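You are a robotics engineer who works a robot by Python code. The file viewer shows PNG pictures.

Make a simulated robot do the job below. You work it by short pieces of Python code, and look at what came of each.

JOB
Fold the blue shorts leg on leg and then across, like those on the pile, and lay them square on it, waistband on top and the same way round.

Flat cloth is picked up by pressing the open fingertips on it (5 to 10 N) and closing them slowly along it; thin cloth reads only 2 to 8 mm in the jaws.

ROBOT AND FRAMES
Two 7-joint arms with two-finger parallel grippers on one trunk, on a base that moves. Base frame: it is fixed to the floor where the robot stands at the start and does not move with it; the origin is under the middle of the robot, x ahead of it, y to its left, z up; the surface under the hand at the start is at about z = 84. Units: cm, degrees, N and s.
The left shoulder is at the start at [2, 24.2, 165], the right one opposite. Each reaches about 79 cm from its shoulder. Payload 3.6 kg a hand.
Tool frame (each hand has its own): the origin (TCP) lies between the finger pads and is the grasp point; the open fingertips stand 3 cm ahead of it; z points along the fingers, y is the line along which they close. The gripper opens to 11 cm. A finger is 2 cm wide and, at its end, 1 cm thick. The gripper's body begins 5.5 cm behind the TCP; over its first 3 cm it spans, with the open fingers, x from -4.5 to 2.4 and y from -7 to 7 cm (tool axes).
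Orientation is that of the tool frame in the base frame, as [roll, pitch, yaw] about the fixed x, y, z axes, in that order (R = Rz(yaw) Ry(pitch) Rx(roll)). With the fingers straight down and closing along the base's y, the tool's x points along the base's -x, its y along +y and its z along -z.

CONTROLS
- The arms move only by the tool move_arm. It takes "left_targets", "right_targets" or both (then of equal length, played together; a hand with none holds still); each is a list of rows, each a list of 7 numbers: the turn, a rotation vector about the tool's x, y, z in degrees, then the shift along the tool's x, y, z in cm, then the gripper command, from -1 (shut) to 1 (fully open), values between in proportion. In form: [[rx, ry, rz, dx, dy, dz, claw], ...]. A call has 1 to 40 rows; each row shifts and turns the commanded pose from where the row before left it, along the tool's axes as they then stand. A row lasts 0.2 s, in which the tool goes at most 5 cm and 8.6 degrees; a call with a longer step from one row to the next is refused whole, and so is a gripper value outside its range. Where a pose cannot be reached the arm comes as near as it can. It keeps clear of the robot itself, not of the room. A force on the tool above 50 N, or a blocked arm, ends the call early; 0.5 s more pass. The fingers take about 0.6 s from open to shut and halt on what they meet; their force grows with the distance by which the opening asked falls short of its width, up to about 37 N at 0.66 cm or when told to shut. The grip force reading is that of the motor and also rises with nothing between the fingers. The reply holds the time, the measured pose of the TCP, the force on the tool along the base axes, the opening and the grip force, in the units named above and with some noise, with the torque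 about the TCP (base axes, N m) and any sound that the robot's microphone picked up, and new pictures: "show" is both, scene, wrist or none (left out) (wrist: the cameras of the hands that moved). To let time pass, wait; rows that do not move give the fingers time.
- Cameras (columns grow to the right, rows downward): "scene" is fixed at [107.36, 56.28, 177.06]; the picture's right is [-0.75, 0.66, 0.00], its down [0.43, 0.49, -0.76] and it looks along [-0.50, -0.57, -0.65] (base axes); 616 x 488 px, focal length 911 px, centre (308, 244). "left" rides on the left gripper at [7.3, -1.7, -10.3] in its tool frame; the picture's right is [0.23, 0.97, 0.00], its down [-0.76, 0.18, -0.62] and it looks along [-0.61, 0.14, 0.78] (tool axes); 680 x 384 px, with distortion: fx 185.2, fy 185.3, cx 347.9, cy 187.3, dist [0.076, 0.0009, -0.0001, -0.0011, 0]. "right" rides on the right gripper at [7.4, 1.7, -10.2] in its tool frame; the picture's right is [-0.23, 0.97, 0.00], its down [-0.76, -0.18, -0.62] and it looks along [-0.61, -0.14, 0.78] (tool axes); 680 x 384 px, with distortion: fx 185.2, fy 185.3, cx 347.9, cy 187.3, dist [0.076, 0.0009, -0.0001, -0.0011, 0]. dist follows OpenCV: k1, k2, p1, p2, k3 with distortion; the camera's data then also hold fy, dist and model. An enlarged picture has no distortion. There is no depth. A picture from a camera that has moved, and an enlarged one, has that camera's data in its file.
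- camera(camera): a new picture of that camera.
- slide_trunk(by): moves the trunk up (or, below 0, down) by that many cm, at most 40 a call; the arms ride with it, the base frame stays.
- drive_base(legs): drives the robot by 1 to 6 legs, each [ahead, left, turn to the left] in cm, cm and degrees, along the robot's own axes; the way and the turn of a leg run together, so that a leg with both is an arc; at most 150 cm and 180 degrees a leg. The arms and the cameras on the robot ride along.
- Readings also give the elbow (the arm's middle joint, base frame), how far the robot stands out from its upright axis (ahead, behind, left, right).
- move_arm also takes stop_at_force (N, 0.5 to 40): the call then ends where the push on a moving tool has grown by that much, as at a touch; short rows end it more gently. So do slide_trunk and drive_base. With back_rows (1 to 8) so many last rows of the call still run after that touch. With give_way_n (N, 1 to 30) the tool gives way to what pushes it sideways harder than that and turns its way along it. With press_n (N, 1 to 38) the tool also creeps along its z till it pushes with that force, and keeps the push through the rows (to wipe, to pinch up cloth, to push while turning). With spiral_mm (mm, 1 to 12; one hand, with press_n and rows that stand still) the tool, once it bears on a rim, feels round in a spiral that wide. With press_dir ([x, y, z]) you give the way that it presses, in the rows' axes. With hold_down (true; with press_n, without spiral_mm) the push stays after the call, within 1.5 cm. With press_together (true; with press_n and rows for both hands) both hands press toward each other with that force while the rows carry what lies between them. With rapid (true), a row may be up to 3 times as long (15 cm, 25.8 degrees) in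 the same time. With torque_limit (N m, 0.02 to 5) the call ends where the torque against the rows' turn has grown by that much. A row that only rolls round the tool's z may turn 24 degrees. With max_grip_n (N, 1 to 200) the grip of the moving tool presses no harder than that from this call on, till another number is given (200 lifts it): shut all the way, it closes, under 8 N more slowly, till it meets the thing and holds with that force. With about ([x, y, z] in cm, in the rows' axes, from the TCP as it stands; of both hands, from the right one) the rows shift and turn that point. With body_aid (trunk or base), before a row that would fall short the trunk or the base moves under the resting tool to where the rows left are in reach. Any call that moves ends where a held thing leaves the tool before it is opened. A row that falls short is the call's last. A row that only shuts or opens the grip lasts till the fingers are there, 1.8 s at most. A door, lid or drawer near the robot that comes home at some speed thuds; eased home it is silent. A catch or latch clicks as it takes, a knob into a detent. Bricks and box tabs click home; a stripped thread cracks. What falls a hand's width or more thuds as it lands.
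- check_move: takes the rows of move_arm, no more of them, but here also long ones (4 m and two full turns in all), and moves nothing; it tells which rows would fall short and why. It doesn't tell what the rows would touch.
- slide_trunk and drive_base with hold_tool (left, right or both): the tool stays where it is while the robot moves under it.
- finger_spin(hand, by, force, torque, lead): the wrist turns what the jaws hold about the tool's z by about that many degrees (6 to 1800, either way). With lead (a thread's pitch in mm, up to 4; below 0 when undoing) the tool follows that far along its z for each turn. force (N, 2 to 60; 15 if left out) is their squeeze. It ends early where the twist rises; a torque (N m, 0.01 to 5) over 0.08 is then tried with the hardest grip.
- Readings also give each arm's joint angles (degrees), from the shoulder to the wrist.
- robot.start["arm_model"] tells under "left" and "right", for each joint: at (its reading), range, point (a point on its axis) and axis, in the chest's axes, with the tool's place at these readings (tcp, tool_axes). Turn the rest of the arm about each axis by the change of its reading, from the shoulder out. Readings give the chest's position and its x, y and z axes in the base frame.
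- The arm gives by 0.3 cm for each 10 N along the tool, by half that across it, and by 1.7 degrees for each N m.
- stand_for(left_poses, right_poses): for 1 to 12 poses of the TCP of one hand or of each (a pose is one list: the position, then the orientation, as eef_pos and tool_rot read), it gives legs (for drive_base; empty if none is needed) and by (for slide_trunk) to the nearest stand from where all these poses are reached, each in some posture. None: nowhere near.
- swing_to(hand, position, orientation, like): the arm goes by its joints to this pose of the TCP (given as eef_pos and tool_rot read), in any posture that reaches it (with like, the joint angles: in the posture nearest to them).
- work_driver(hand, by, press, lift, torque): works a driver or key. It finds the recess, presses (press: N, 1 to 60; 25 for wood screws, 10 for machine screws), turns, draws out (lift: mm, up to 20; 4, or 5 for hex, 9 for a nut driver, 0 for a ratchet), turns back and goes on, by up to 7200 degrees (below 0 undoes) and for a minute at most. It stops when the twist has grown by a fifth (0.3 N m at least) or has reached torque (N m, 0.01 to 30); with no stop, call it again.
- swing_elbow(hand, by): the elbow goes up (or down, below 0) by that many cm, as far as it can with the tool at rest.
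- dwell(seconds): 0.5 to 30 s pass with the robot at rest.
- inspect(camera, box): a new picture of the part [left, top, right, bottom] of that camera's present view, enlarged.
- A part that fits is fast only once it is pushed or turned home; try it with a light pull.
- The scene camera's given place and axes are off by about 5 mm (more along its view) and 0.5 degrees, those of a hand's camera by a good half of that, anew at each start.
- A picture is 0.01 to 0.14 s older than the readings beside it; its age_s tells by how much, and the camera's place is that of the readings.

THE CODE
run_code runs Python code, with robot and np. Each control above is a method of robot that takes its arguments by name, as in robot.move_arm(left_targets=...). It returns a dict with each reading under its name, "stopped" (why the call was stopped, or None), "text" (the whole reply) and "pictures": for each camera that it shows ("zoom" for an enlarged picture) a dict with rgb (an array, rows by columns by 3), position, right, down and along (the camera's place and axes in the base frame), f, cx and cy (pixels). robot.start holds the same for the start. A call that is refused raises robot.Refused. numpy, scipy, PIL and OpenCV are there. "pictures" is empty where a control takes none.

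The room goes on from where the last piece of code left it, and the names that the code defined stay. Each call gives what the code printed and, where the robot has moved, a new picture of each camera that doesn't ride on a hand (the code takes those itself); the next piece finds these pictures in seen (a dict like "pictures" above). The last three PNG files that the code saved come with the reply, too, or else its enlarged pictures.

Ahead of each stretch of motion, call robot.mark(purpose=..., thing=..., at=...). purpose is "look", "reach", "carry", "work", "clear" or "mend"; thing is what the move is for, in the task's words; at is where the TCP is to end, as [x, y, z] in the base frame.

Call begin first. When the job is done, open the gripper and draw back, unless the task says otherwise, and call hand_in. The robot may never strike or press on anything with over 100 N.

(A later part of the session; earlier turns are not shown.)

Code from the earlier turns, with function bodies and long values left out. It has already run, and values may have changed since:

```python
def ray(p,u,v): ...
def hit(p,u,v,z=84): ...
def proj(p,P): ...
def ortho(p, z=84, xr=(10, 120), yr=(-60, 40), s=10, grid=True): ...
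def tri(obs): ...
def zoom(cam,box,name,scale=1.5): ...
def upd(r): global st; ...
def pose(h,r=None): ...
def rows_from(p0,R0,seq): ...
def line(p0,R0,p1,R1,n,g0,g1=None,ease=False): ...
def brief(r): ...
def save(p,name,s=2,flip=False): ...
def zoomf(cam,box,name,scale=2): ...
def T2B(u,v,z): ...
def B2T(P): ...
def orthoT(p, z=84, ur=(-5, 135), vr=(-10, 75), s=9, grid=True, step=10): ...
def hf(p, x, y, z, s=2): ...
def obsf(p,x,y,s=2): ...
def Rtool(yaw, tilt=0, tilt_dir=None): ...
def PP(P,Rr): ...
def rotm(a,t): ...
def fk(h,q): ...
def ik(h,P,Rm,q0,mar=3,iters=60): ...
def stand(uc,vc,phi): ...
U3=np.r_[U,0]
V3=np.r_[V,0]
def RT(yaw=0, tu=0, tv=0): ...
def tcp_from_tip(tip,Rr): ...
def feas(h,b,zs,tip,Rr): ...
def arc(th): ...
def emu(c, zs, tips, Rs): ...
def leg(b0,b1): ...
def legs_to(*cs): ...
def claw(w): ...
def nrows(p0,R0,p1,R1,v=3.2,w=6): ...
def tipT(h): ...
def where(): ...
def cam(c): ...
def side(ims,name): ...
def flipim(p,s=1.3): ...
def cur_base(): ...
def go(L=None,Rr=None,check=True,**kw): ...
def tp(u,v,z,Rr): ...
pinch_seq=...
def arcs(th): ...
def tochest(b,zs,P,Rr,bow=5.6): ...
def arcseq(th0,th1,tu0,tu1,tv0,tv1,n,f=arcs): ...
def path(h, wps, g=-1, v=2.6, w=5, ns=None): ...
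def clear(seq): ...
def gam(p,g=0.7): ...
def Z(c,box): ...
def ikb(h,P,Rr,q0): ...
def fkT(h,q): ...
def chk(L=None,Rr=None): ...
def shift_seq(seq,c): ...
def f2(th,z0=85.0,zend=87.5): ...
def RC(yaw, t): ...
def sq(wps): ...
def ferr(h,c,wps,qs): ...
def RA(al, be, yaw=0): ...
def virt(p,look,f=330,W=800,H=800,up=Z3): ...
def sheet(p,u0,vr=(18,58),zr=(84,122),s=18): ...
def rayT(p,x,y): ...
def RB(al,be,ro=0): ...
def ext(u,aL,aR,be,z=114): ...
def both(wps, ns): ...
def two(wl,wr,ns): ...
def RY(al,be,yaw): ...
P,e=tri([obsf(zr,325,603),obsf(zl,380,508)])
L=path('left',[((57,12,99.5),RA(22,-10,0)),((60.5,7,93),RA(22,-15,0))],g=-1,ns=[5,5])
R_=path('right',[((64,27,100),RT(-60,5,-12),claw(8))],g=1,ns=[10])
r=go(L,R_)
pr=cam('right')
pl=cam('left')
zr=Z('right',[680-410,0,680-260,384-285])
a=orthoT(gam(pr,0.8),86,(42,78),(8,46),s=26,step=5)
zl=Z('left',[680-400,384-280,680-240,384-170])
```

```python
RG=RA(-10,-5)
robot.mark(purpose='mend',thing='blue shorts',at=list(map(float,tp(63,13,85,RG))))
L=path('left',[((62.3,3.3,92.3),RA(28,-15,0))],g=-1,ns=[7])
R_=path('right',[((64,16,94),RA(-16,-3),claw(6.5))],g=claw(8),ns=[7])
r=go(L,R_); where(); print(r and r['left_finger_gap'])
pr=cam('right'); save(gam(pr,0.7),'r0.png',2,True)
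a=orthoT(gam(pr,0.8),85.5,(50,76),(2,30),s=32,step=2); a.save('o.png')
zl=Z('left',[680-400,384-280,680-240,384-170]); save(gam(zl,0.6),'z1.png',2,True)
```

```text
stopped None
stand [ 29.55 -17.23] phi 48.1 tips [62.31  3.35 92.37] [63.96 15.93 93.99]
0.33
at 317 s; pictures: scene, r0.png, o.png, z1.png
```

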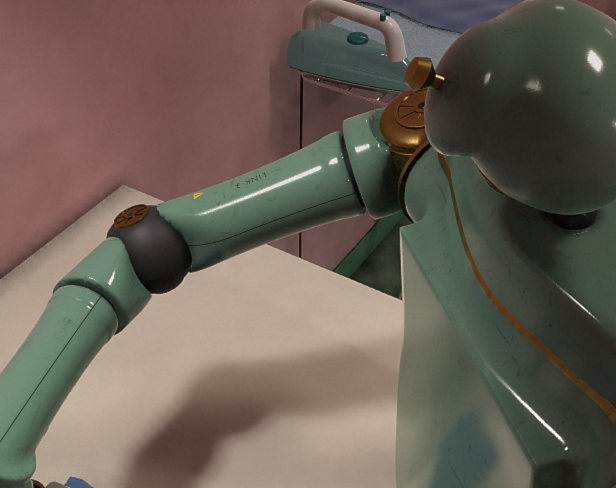

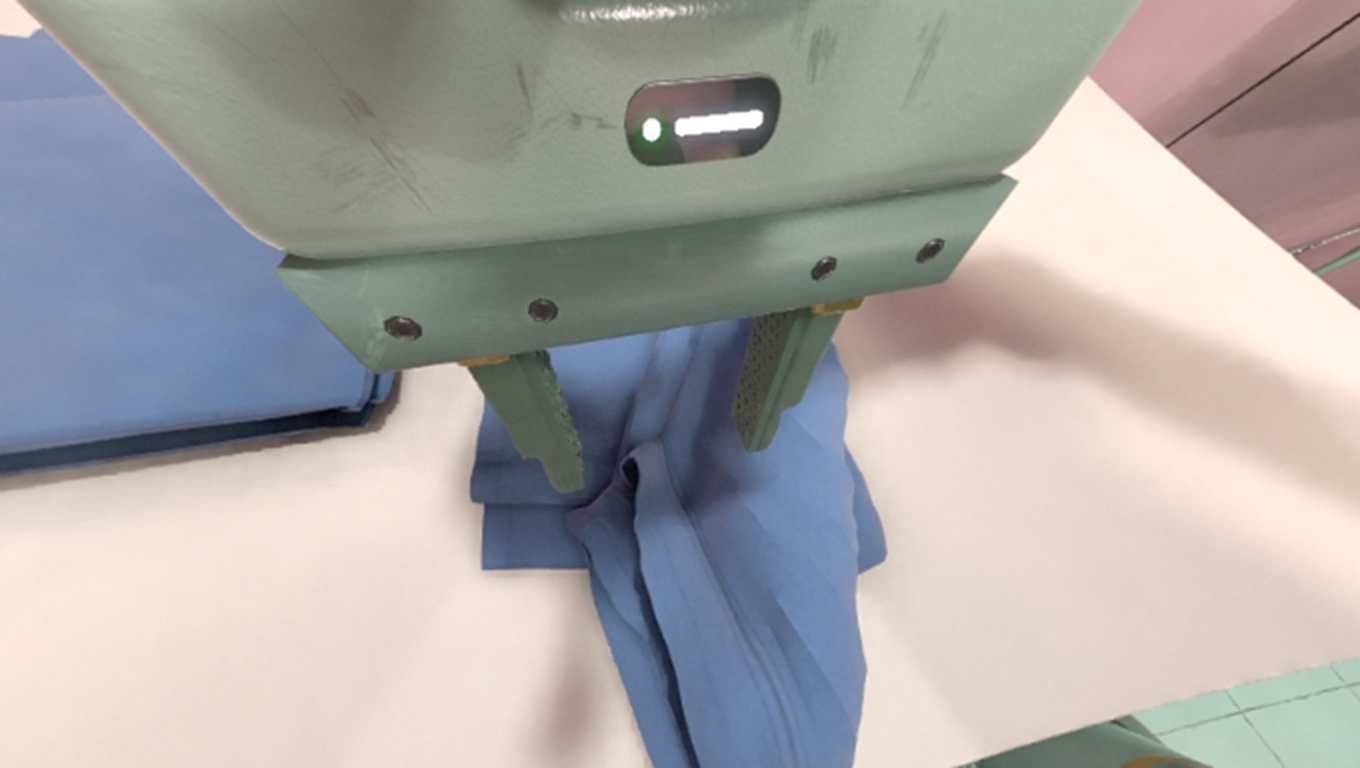

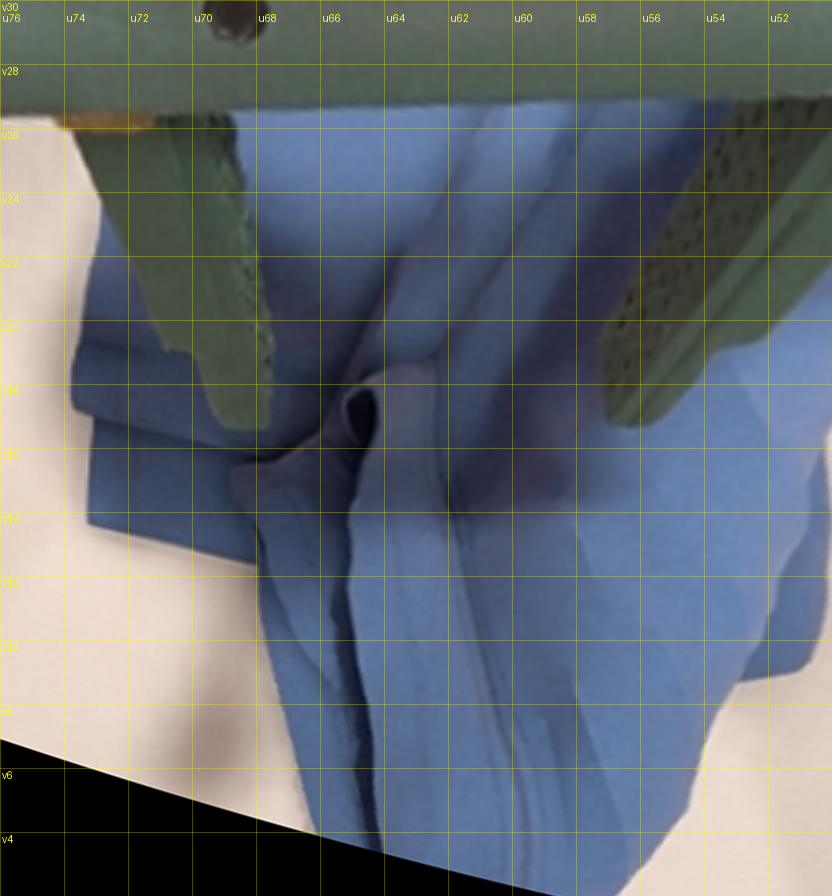

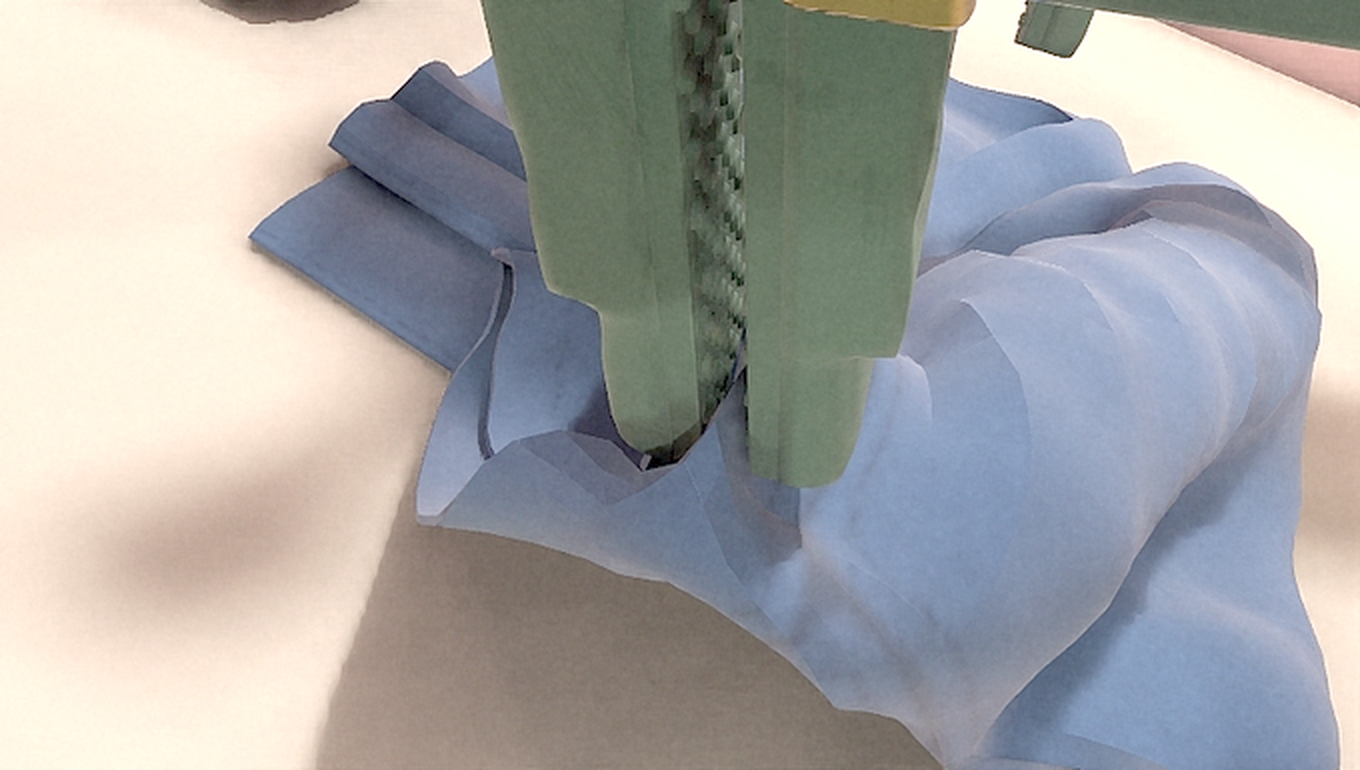

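```python
RD=RA(-5,0)
robot.mark(purpose='mend',thing='blue shorts',at=list(map(float,tp(69.3,26.5,85.1,RD))))
seq=path('right',[((69.3,22,89),RD,claw(1.5)),((69.3,22,85.3),RD,claw(1.5))],g=claw(6.5),ns=[4,3])
r=go(None,seq); print(tipT('right'),r['right_contact_force'])
p,Q=pose('right')
seq=[(p,Q,claw(1.5))]*3+[(p+V3*4.8*i/6,Q,claw(1.5)) for i in range(1,7)]
r=go(None,seq,press_n=4,press_dir=list(map(float,RD.inv().apply([0,0,-1])))); print(tipT('right'),r['right_contact_force'],r['left_finger_gap'],r['left_contact_force'])
seq=path('right',[((69,26,90),RD,claw(3)),((65,16,93.5),RA(-14,-8),claw(6.5))],g=claw(1.5),ns=[2,5])
r=go(None,seq); where()
pr=cam('right'); save(gam(pr,0.7),'r0.png',2,True)
a=orthoT(gam(pr,0.8),85.2,(50,76),(2,30),s=32,step=2); a.save('o.png')
zl=Z('left',[680-400,384-280,680-240,384-170]); save(gam(zl,0.6),'z1.png',2,True)
```

```text
stopped None
[69.36 22.   85.27] [-0.4, 0.1, -0.5]
stopped None
[69.38 26.77 84.71] [-1.4, 1.4, 3.2] 0.33 [-1.1, 1.8, -0.2]
stopped None
stand [ 29.57 -17.22] phi 48.1 tips [62.3   3.34 92.38] [64.95 16.1  93.26]
at 323 s; pictures: scene, r0.png, o.png, z1.png
```

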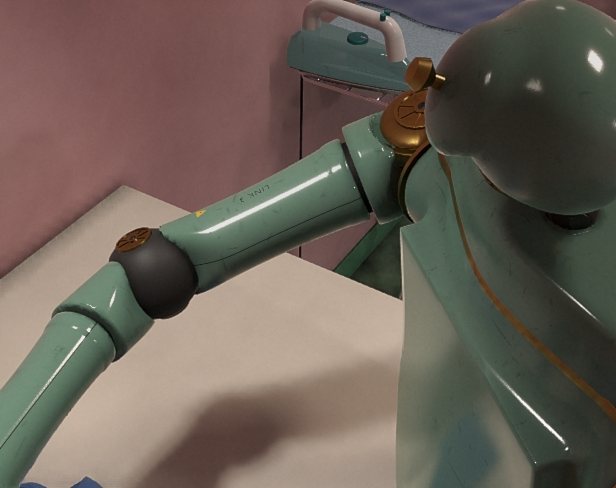

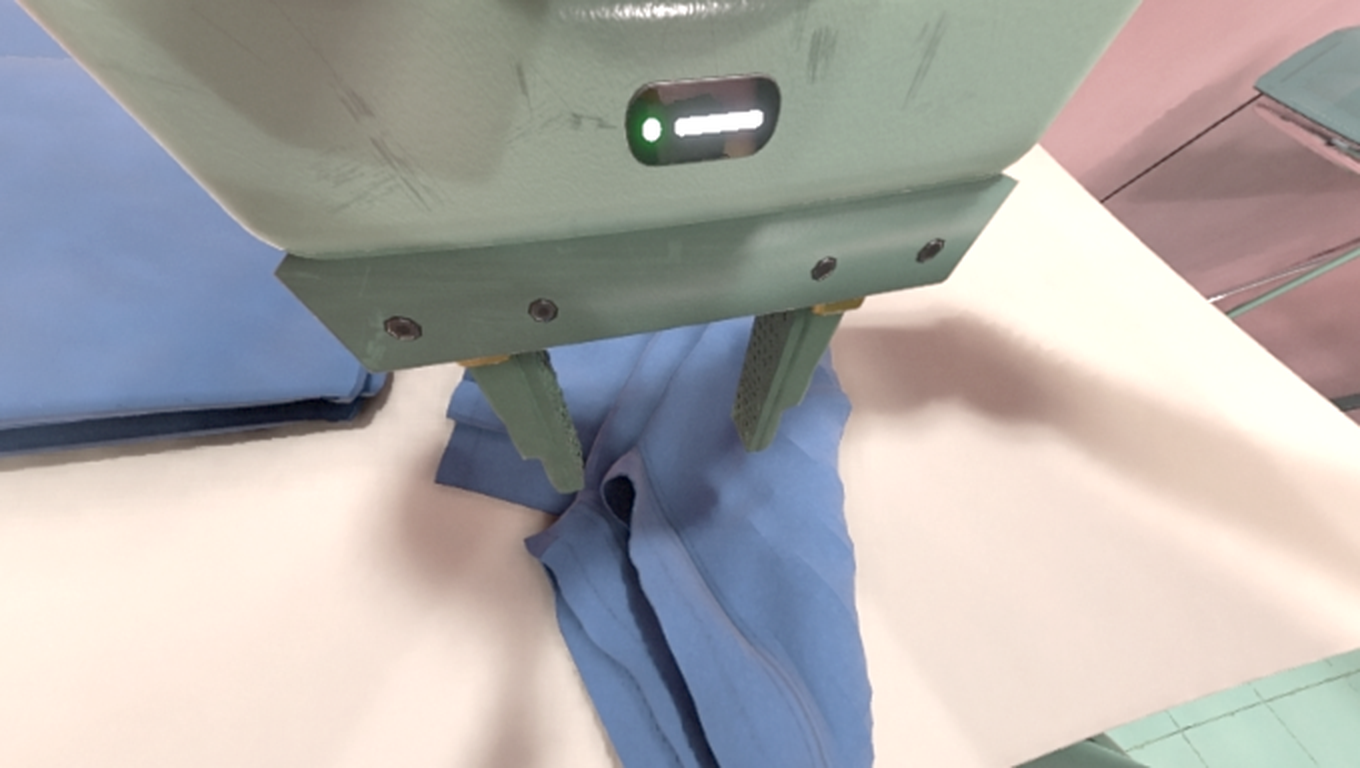

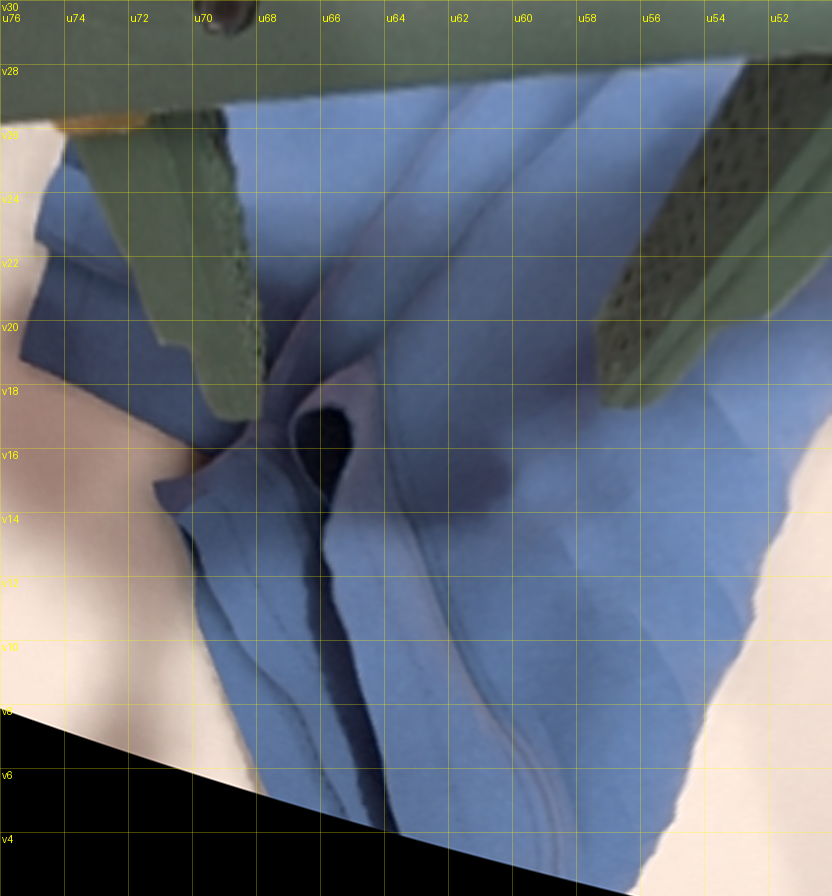

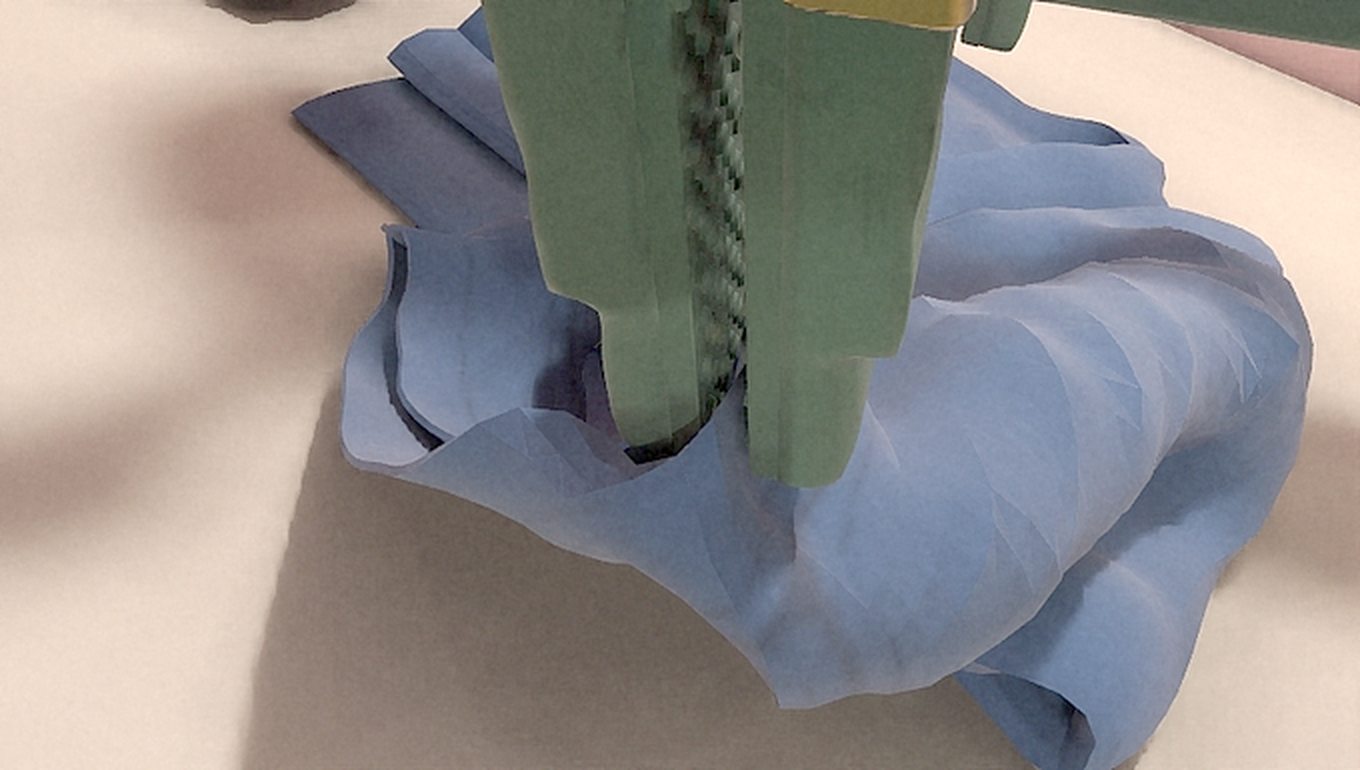

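```python
SD=np.array([0.375,0.927]); TD=np.array([0.927,-0.375])
def ST(s,t,z): q=SD*s+TD*t; return (q[0],q[1],z)
RG=RA(-12,0,22); print(RG.apply([0,1,0])@U3,RG.apply([0,1,0])@V3)
robot.mark(purpose='mend',thing='blue shorts',at=list(map(float,tp(*ST(38.3,58,86.3),RG))))
seq=path('right',[(ST(38.3,53.9,90.5),RG,claw(5.2)),(ST(38.3,53.9,85.9),RG,claw(5.2))],g=claw(6.5),ns=[4,4])
r=go(None,seq); print(tipT('right'),r['right_contact_force'])
zr=Z('right',[680-440,384-330,680-240,384-170]); save(gam(zr,0.6),'z0.png',2,True)
zl=Z('left',[680-400,384-280,680-240,384-150]); save(gam(zl,0.6),'z1.png',2,True)
```

```text
0.9271838545667876 -0.3746065934159119
stopped None
[64.28 15.26 85.91] [-0.3, 0.4, -0.4]
at 325 s; pictures: scene, z0.png, z1.png
```

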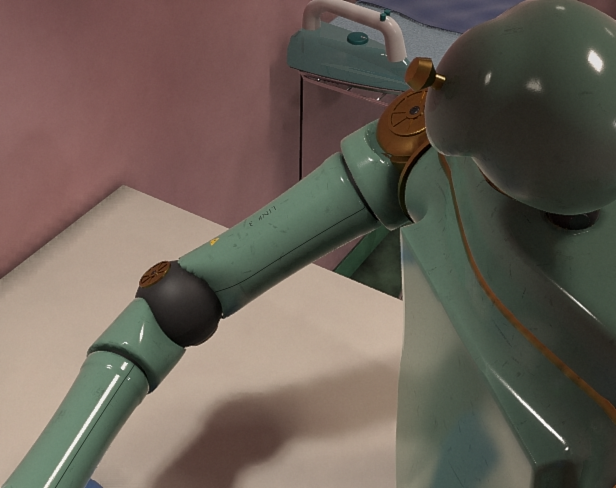

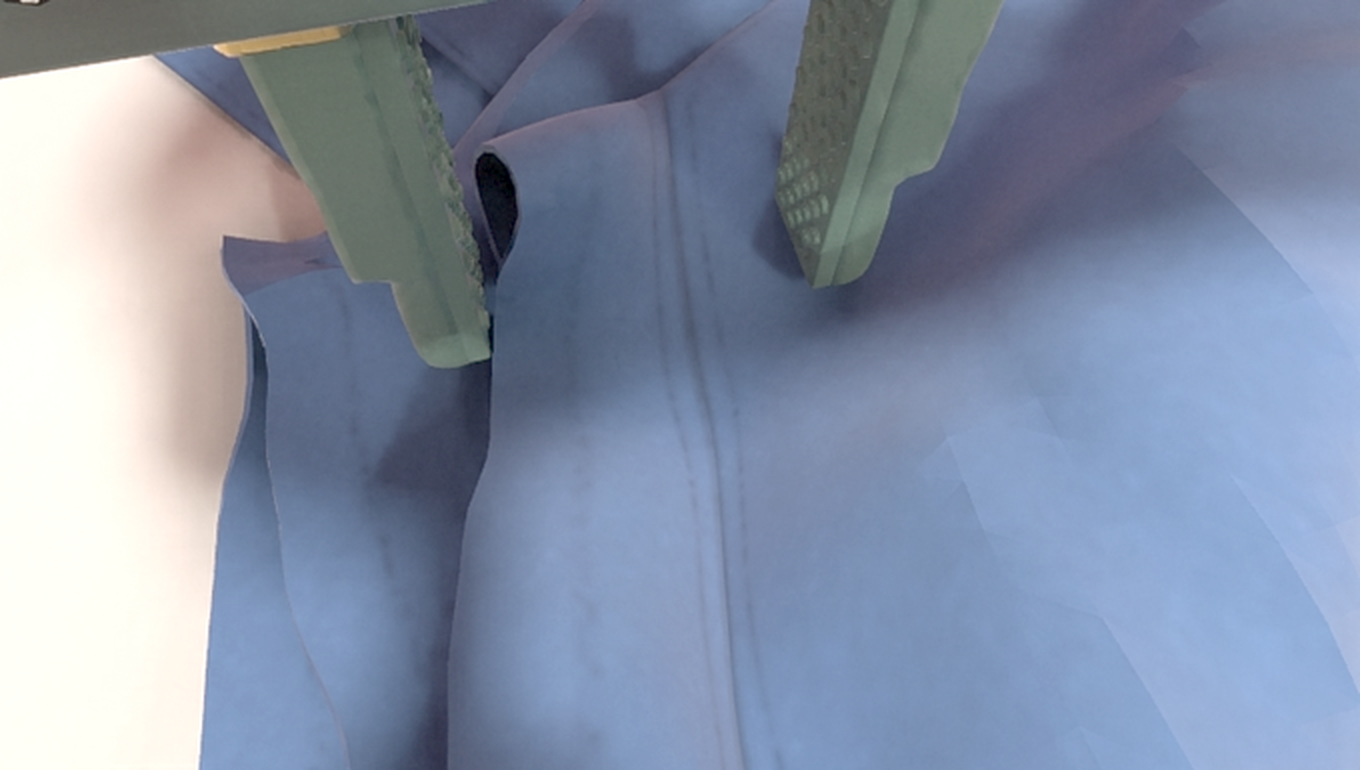

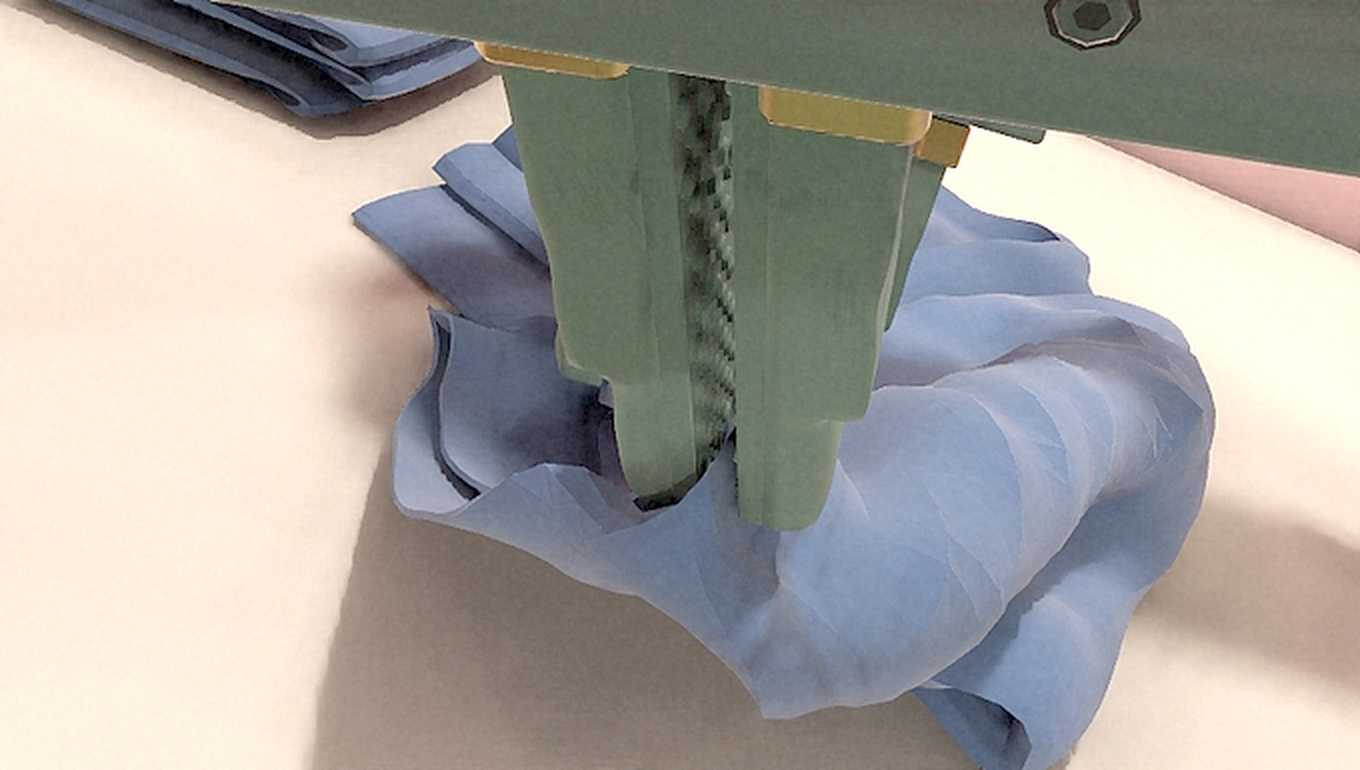

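```python
seq=path('right',[(ST(38.3,54.0,85.4),RG,claw(5.4))],g=claw(5.2),ns=[2])
for i in range(1,9): seq.append((tp(*ST(38.3,54.0+0.4*i/8,85.4),RG),RG,claw(5.4*(1-i/8))))
seq+=[seq[-1]]*3
r=go(None,seq); print(tipT('right'),r['right_contact_force'],r['right_finger_gap'],r['right_finger_force'])
zr0=Z('right',[680-440,384-330,680-240,384-170]); save(gam(zr0,0.6),'z0.png',2,True)
seq=path('right',[(ST(38.3,55.5,86.6),RG),(ST(38.3,57.5,86.3),RG)],g=-1,ns=[2,2])
r=go(None,seq); print(tipT('right'),r['right_contact_force'],r['right_finger_gap'],r['right_finger_force'],r['left_finger_gap'])
zr=Z('right',[680-440,384-330,680-240,384-170]); save(gam(zr,0.6),'z2.png',2,True)
zl=Z('left',[680-400,384-280,680-240,384-150]); save(gam(zl,0.6),'z1.png',2,True)
```

```text
stopped None
[64.84 15.1  85.55] [-1.1, -0.1, 1.5] 0.3 37.3
stopped None
[67.67 13.98 86.21] [-0.7, -0.5, -0.6] 0.3 37.1 0.33
at 332 s; pictures: scene, z0.png, z2.png, z1.png
```

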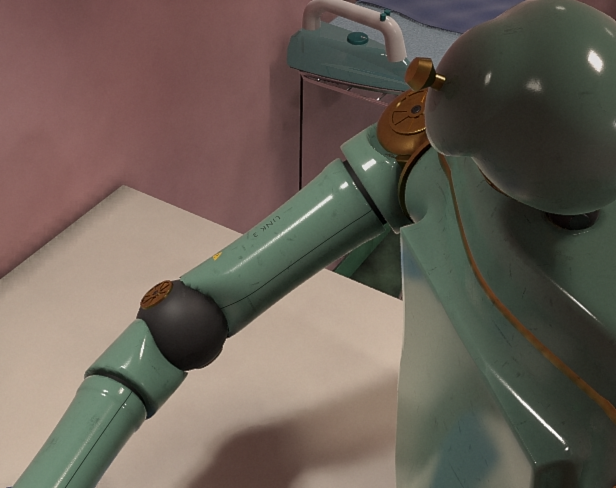

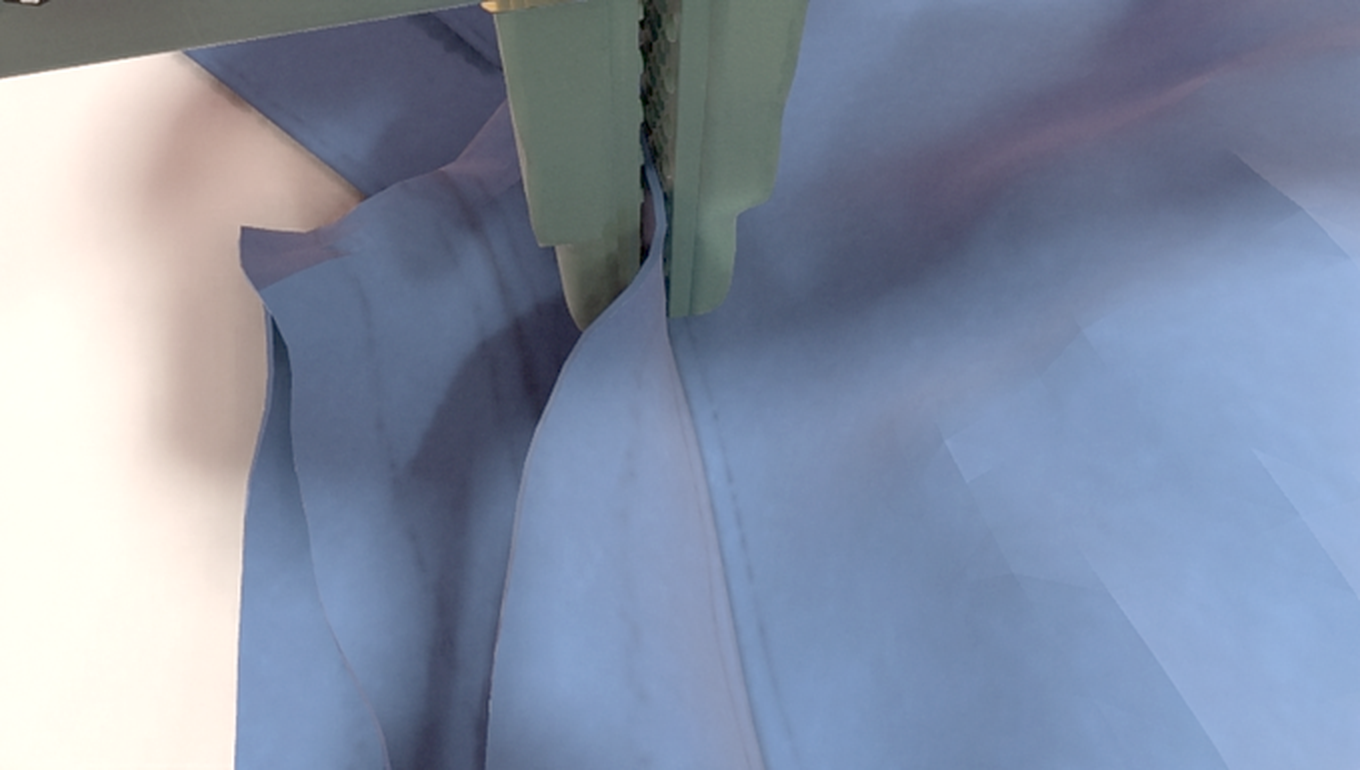

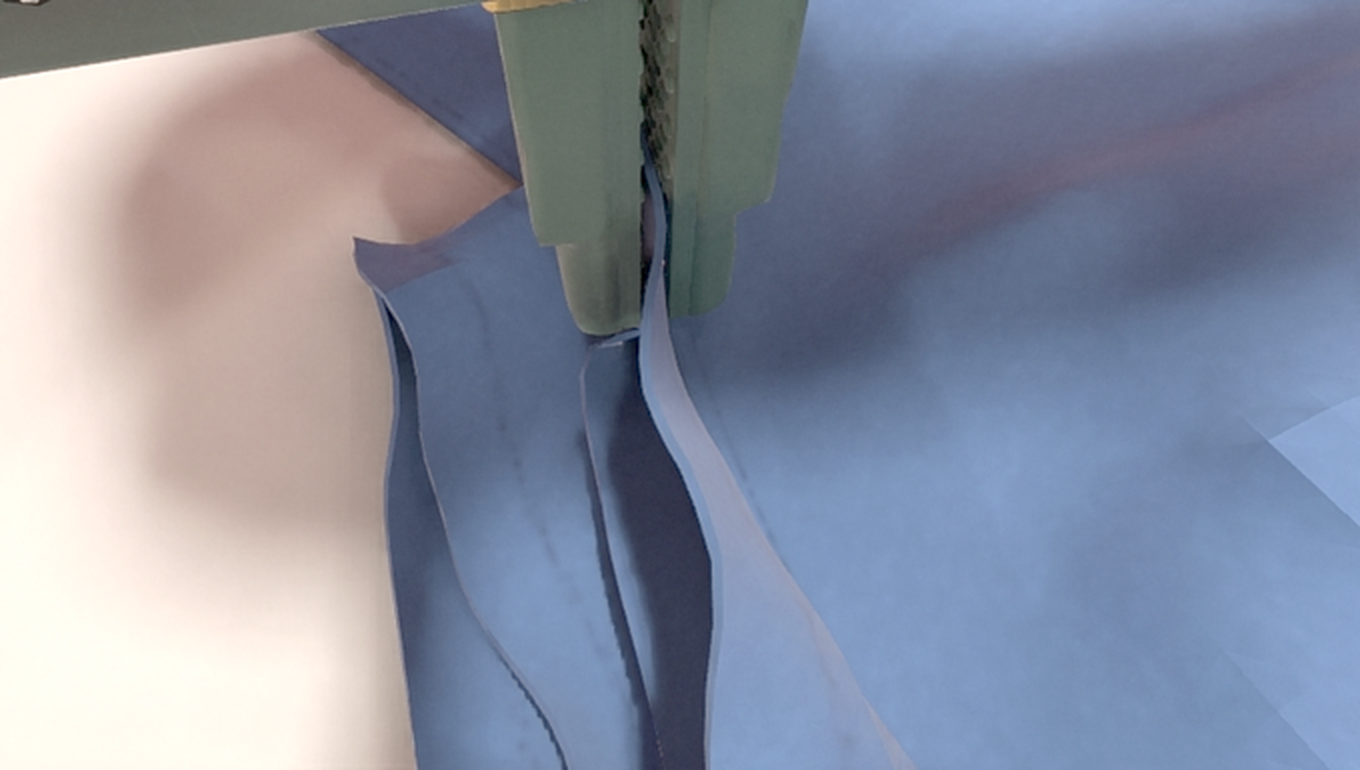

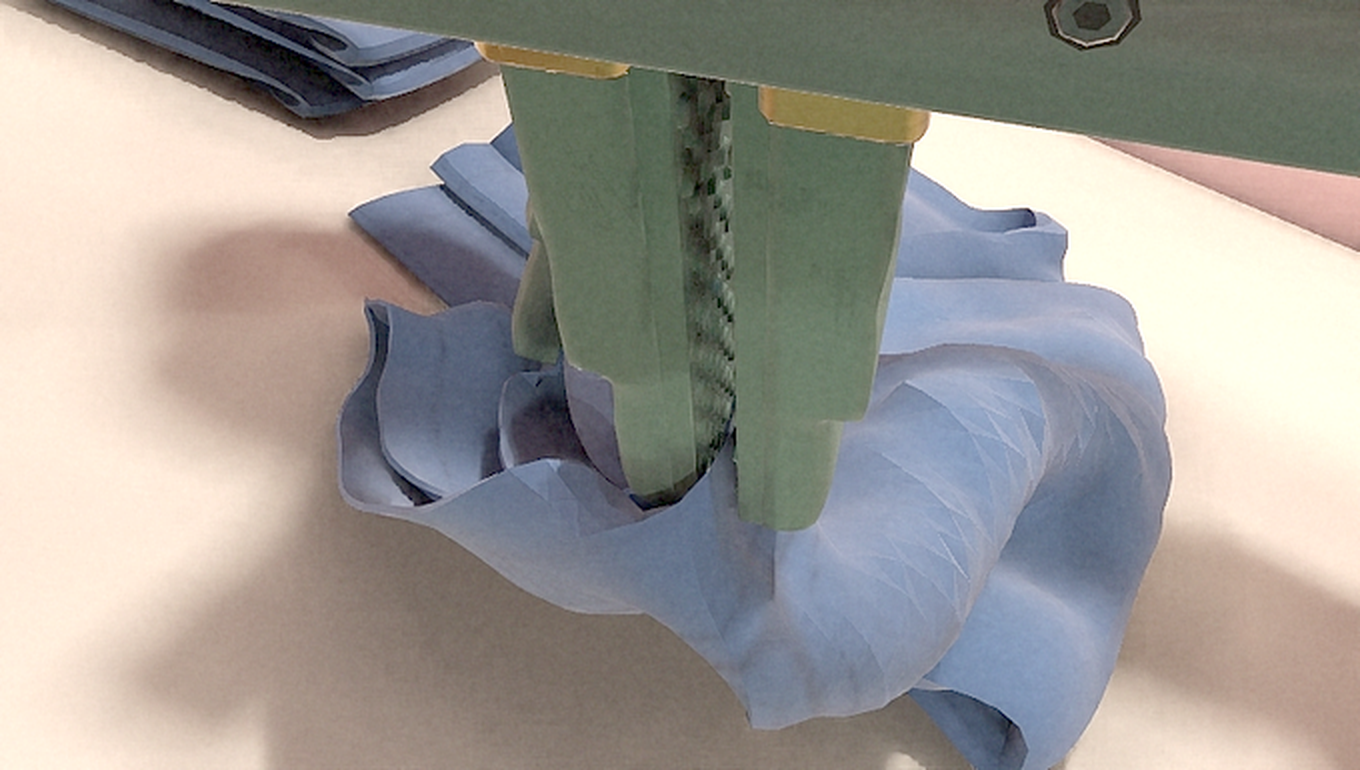

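```python
for pt in ((385,440),(390,300),(355,240)): 
    P=hf(zr,*pt,85.0); print(P,round(P[:2]@SD,1),round(P[:2]@TD,1))
RG2=RA(-12,-6,22)
seq=path('right',[(ST(38.3,58.3,86.5),RG,-1),(ST(38.3,60.9,86.6),RG,claw(5.6)),(ST(38.3,60.6,85.0),RG2,claw(5.8))],g=-1,ns=[1,5,3])
r=go(None,seq); print(tipT('right'),r['right_contact_force'],r['right_finger_gap'])
zr=Z('right',[680-440,384-330,680-240,384-170]); save(gam(zr,0.6),'z2.png',2,True)
zl=Z('left',[680-400,384-280,680-240,384-150]); save(gam(zl,0.6),'z1.png',2,True)
```

```text
[71.26 10.95 85.  ] 36.9 62.0
[71.84 13.21 85.  ] 39.2 61.6
[72.75 14.17 85.  ] 40.4 62.1
NOT MOVED: right hand would fall short: row 9 (row 9: joint 2 at its end (1 is at the shoulder); short by 0.4 cm and 2.0 degrees; the last pose is in reach with the trunk moved by -10.0 cm; with body_aid the robot looks for a place from which the rows are in reach)
Traceback (most recent call last):
  File "code139", line 5, in <module>
    r=go(None,seq); print(tipT('right'),r['right_contact_force'],r['right_finger_gap'])
                                        ~^^^^^^^^^^^^^^^^^^^^^^^
TypeError: 'NoneType' object is not subscriptable
at 332 s; pictures: scene
```

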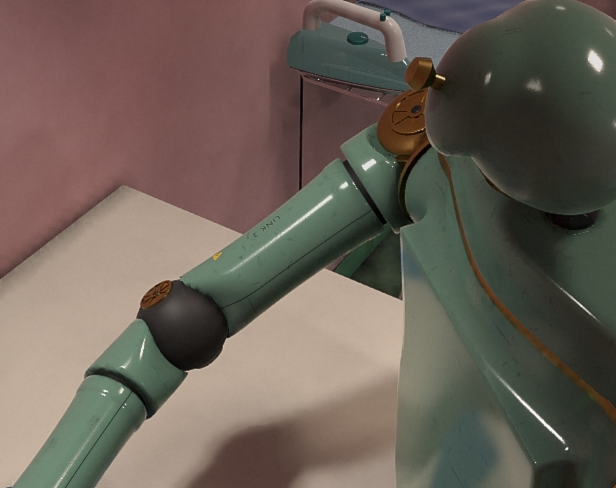

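```python
for al,be in ((-8,-5),(-5,-5),(-5,-3),(-2,-4),(-8,-2),(-4,0)):
    RG2=RA(al,be,22)
    seq=path('right',[(ST(38.0,58.3,86.5),RG,-1),(ST(38.0,60.9,86.6),RA(al,0,22),claw(5.6)),(ST(38.0,60.5,84.9),RG2,claw(5.6))],g=-1,ns=[1,5,3])
    t=chk(None,seq); print(al,be,t[:120])
    if 'every row' in t: break
r=go(None,seq); print(tipT('right'),r['right_contact_force'],r['right_finger_gap'])
zr=Z('right',[680-440,384-330,680-240,384-170]); save(gam(zr,0.6),'z2.png',2,True)
zl=Z('left',[680-400,384-280,680-240,384-150]); save(gam(zl,0.6),'z1.png',2,True)
```

```text
-8 -5 every row is in reach
stopped None
[70.36 12.48 85.  ] [-0.4, 0.1, 0.2] 5.62
at 334 s; pictures: scene, z2.png, z1.png
```

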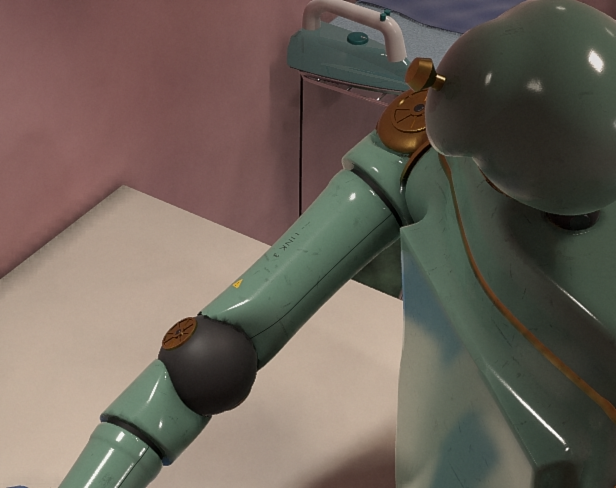

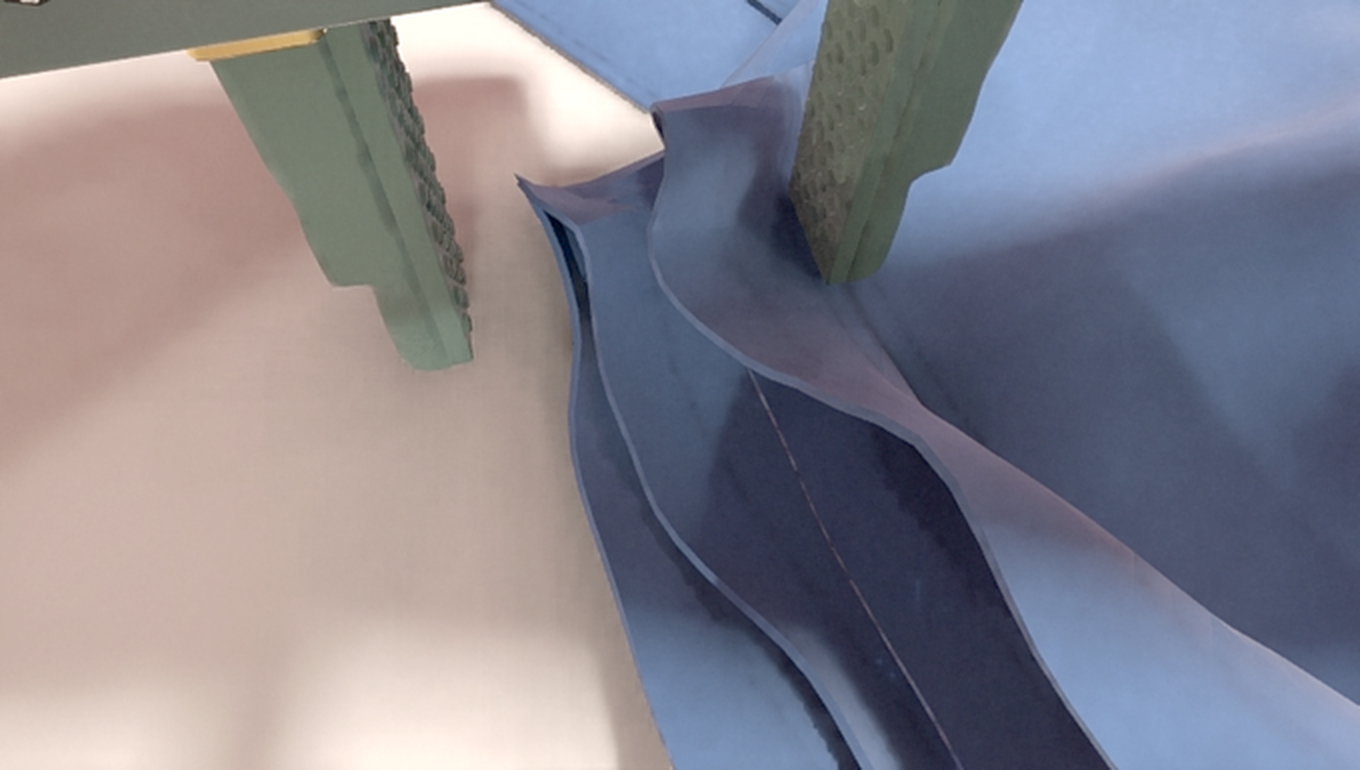

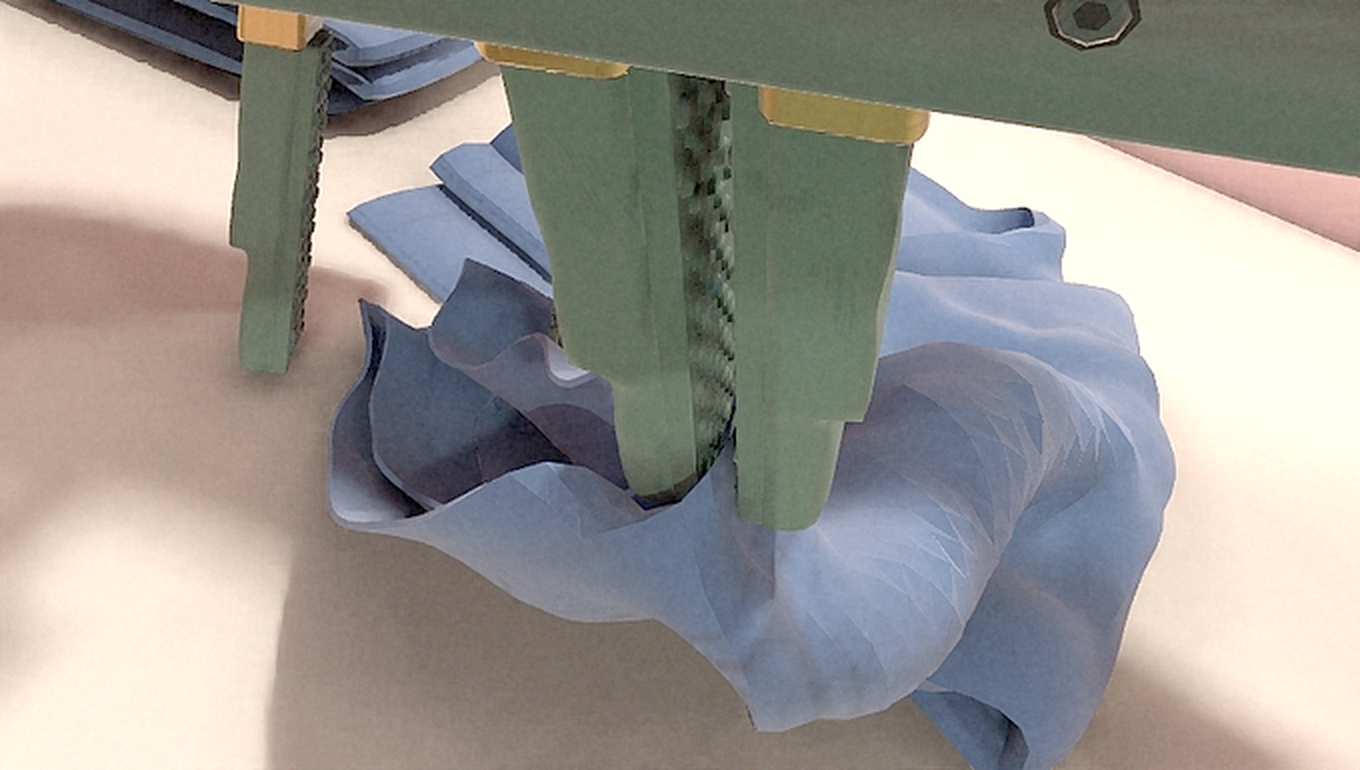

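```python
seq=pinch_seq('right',5.6,-2.5*(U3*0.927-V3*0.375),nwait=4,nclose=9,nend=5)
r=go(None,seq,check=False,press_n=6,press_dir=list(map(float,RG2.inv().apply([0,0,-1]))))
print(tipT('right'),r['right_contact_force'],r['right_finger_gap'],r['right_finger_force'],r['left_finger_gap'],r['left_finger_force'])
zr=Z('right',[680-440,384-330,680-240,384-170]); save(gam(zr,0.6),'z2.png',2,True)
```

```text
stopped None
[68.01 13.35 84.83] [0.9, 1.5, 6.4] 0.78 16.7 0.33 4.3
at 338 s; pictures: scene, z2.png
```

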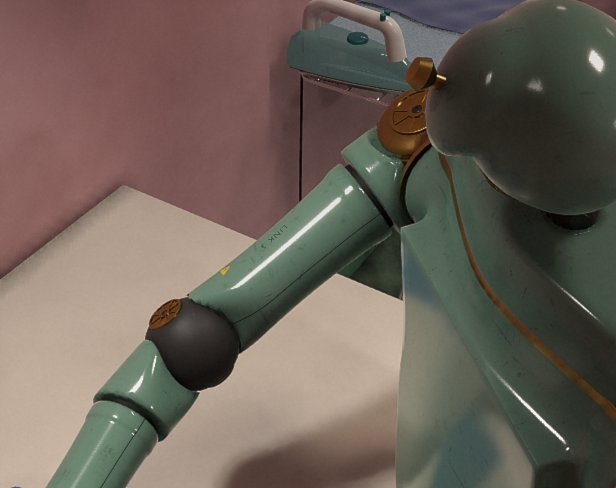

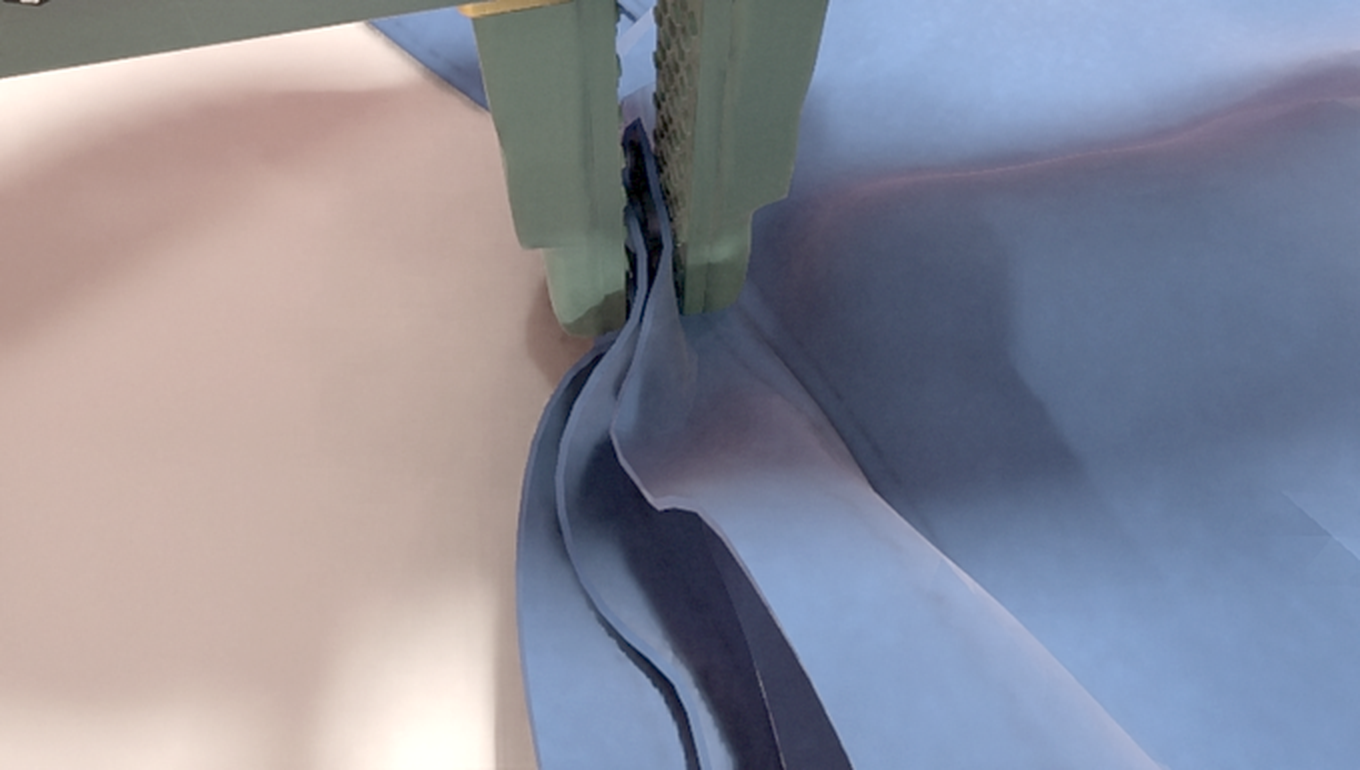

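```python
robot.mark(purpose='mend',thing='blue shorts',at=list(map(float,tp(56,31,116,RA(-8,8)))))
ns=[2,4,5,4]
pL,QL=pose('left')
wl=[((62.2,3.8,93.2),QL),((61,8.5,100),RA(22,-8,8)),((58,15,108),RA(20,0,3)),((56,17,116),RA(20,3,0))]
wr=[((67.6,14.2,87.5),RA(-8,-2,22)),((64.6,21,96.5),RA(-10,3,14)),((59,28.8,107),RA(-10,6,4)),((56,30.9,115),RA(-10,8,0))]
L,R_=two(wl,wr,ns)
r=go(L,R_); where(); print(r['left_contact_force'],r['right_contact_force'],r['left_finger_gap'],r['right_finger_gap'],r['left_finger_force'],r['right_finger_force'])
pr=cam('right'); save(gam(pr,0.7),'r0.png',2,True)
pl=cam('left'); save(gam(pl,0.7),'l0.png',2,True)
```

```text
stopped None
stand [ 29.56 -17.21] phi 48.1 tips [ 56.    16.99 116.  ] [ 56.03  31.02 114.72]
[-1.3, -0.6, 0.1] [-0.6, 2.0, -1.5] 0.33 0.7 4.5 15.0
at 341 s; pictures: scene, r0.png, l0.png
```

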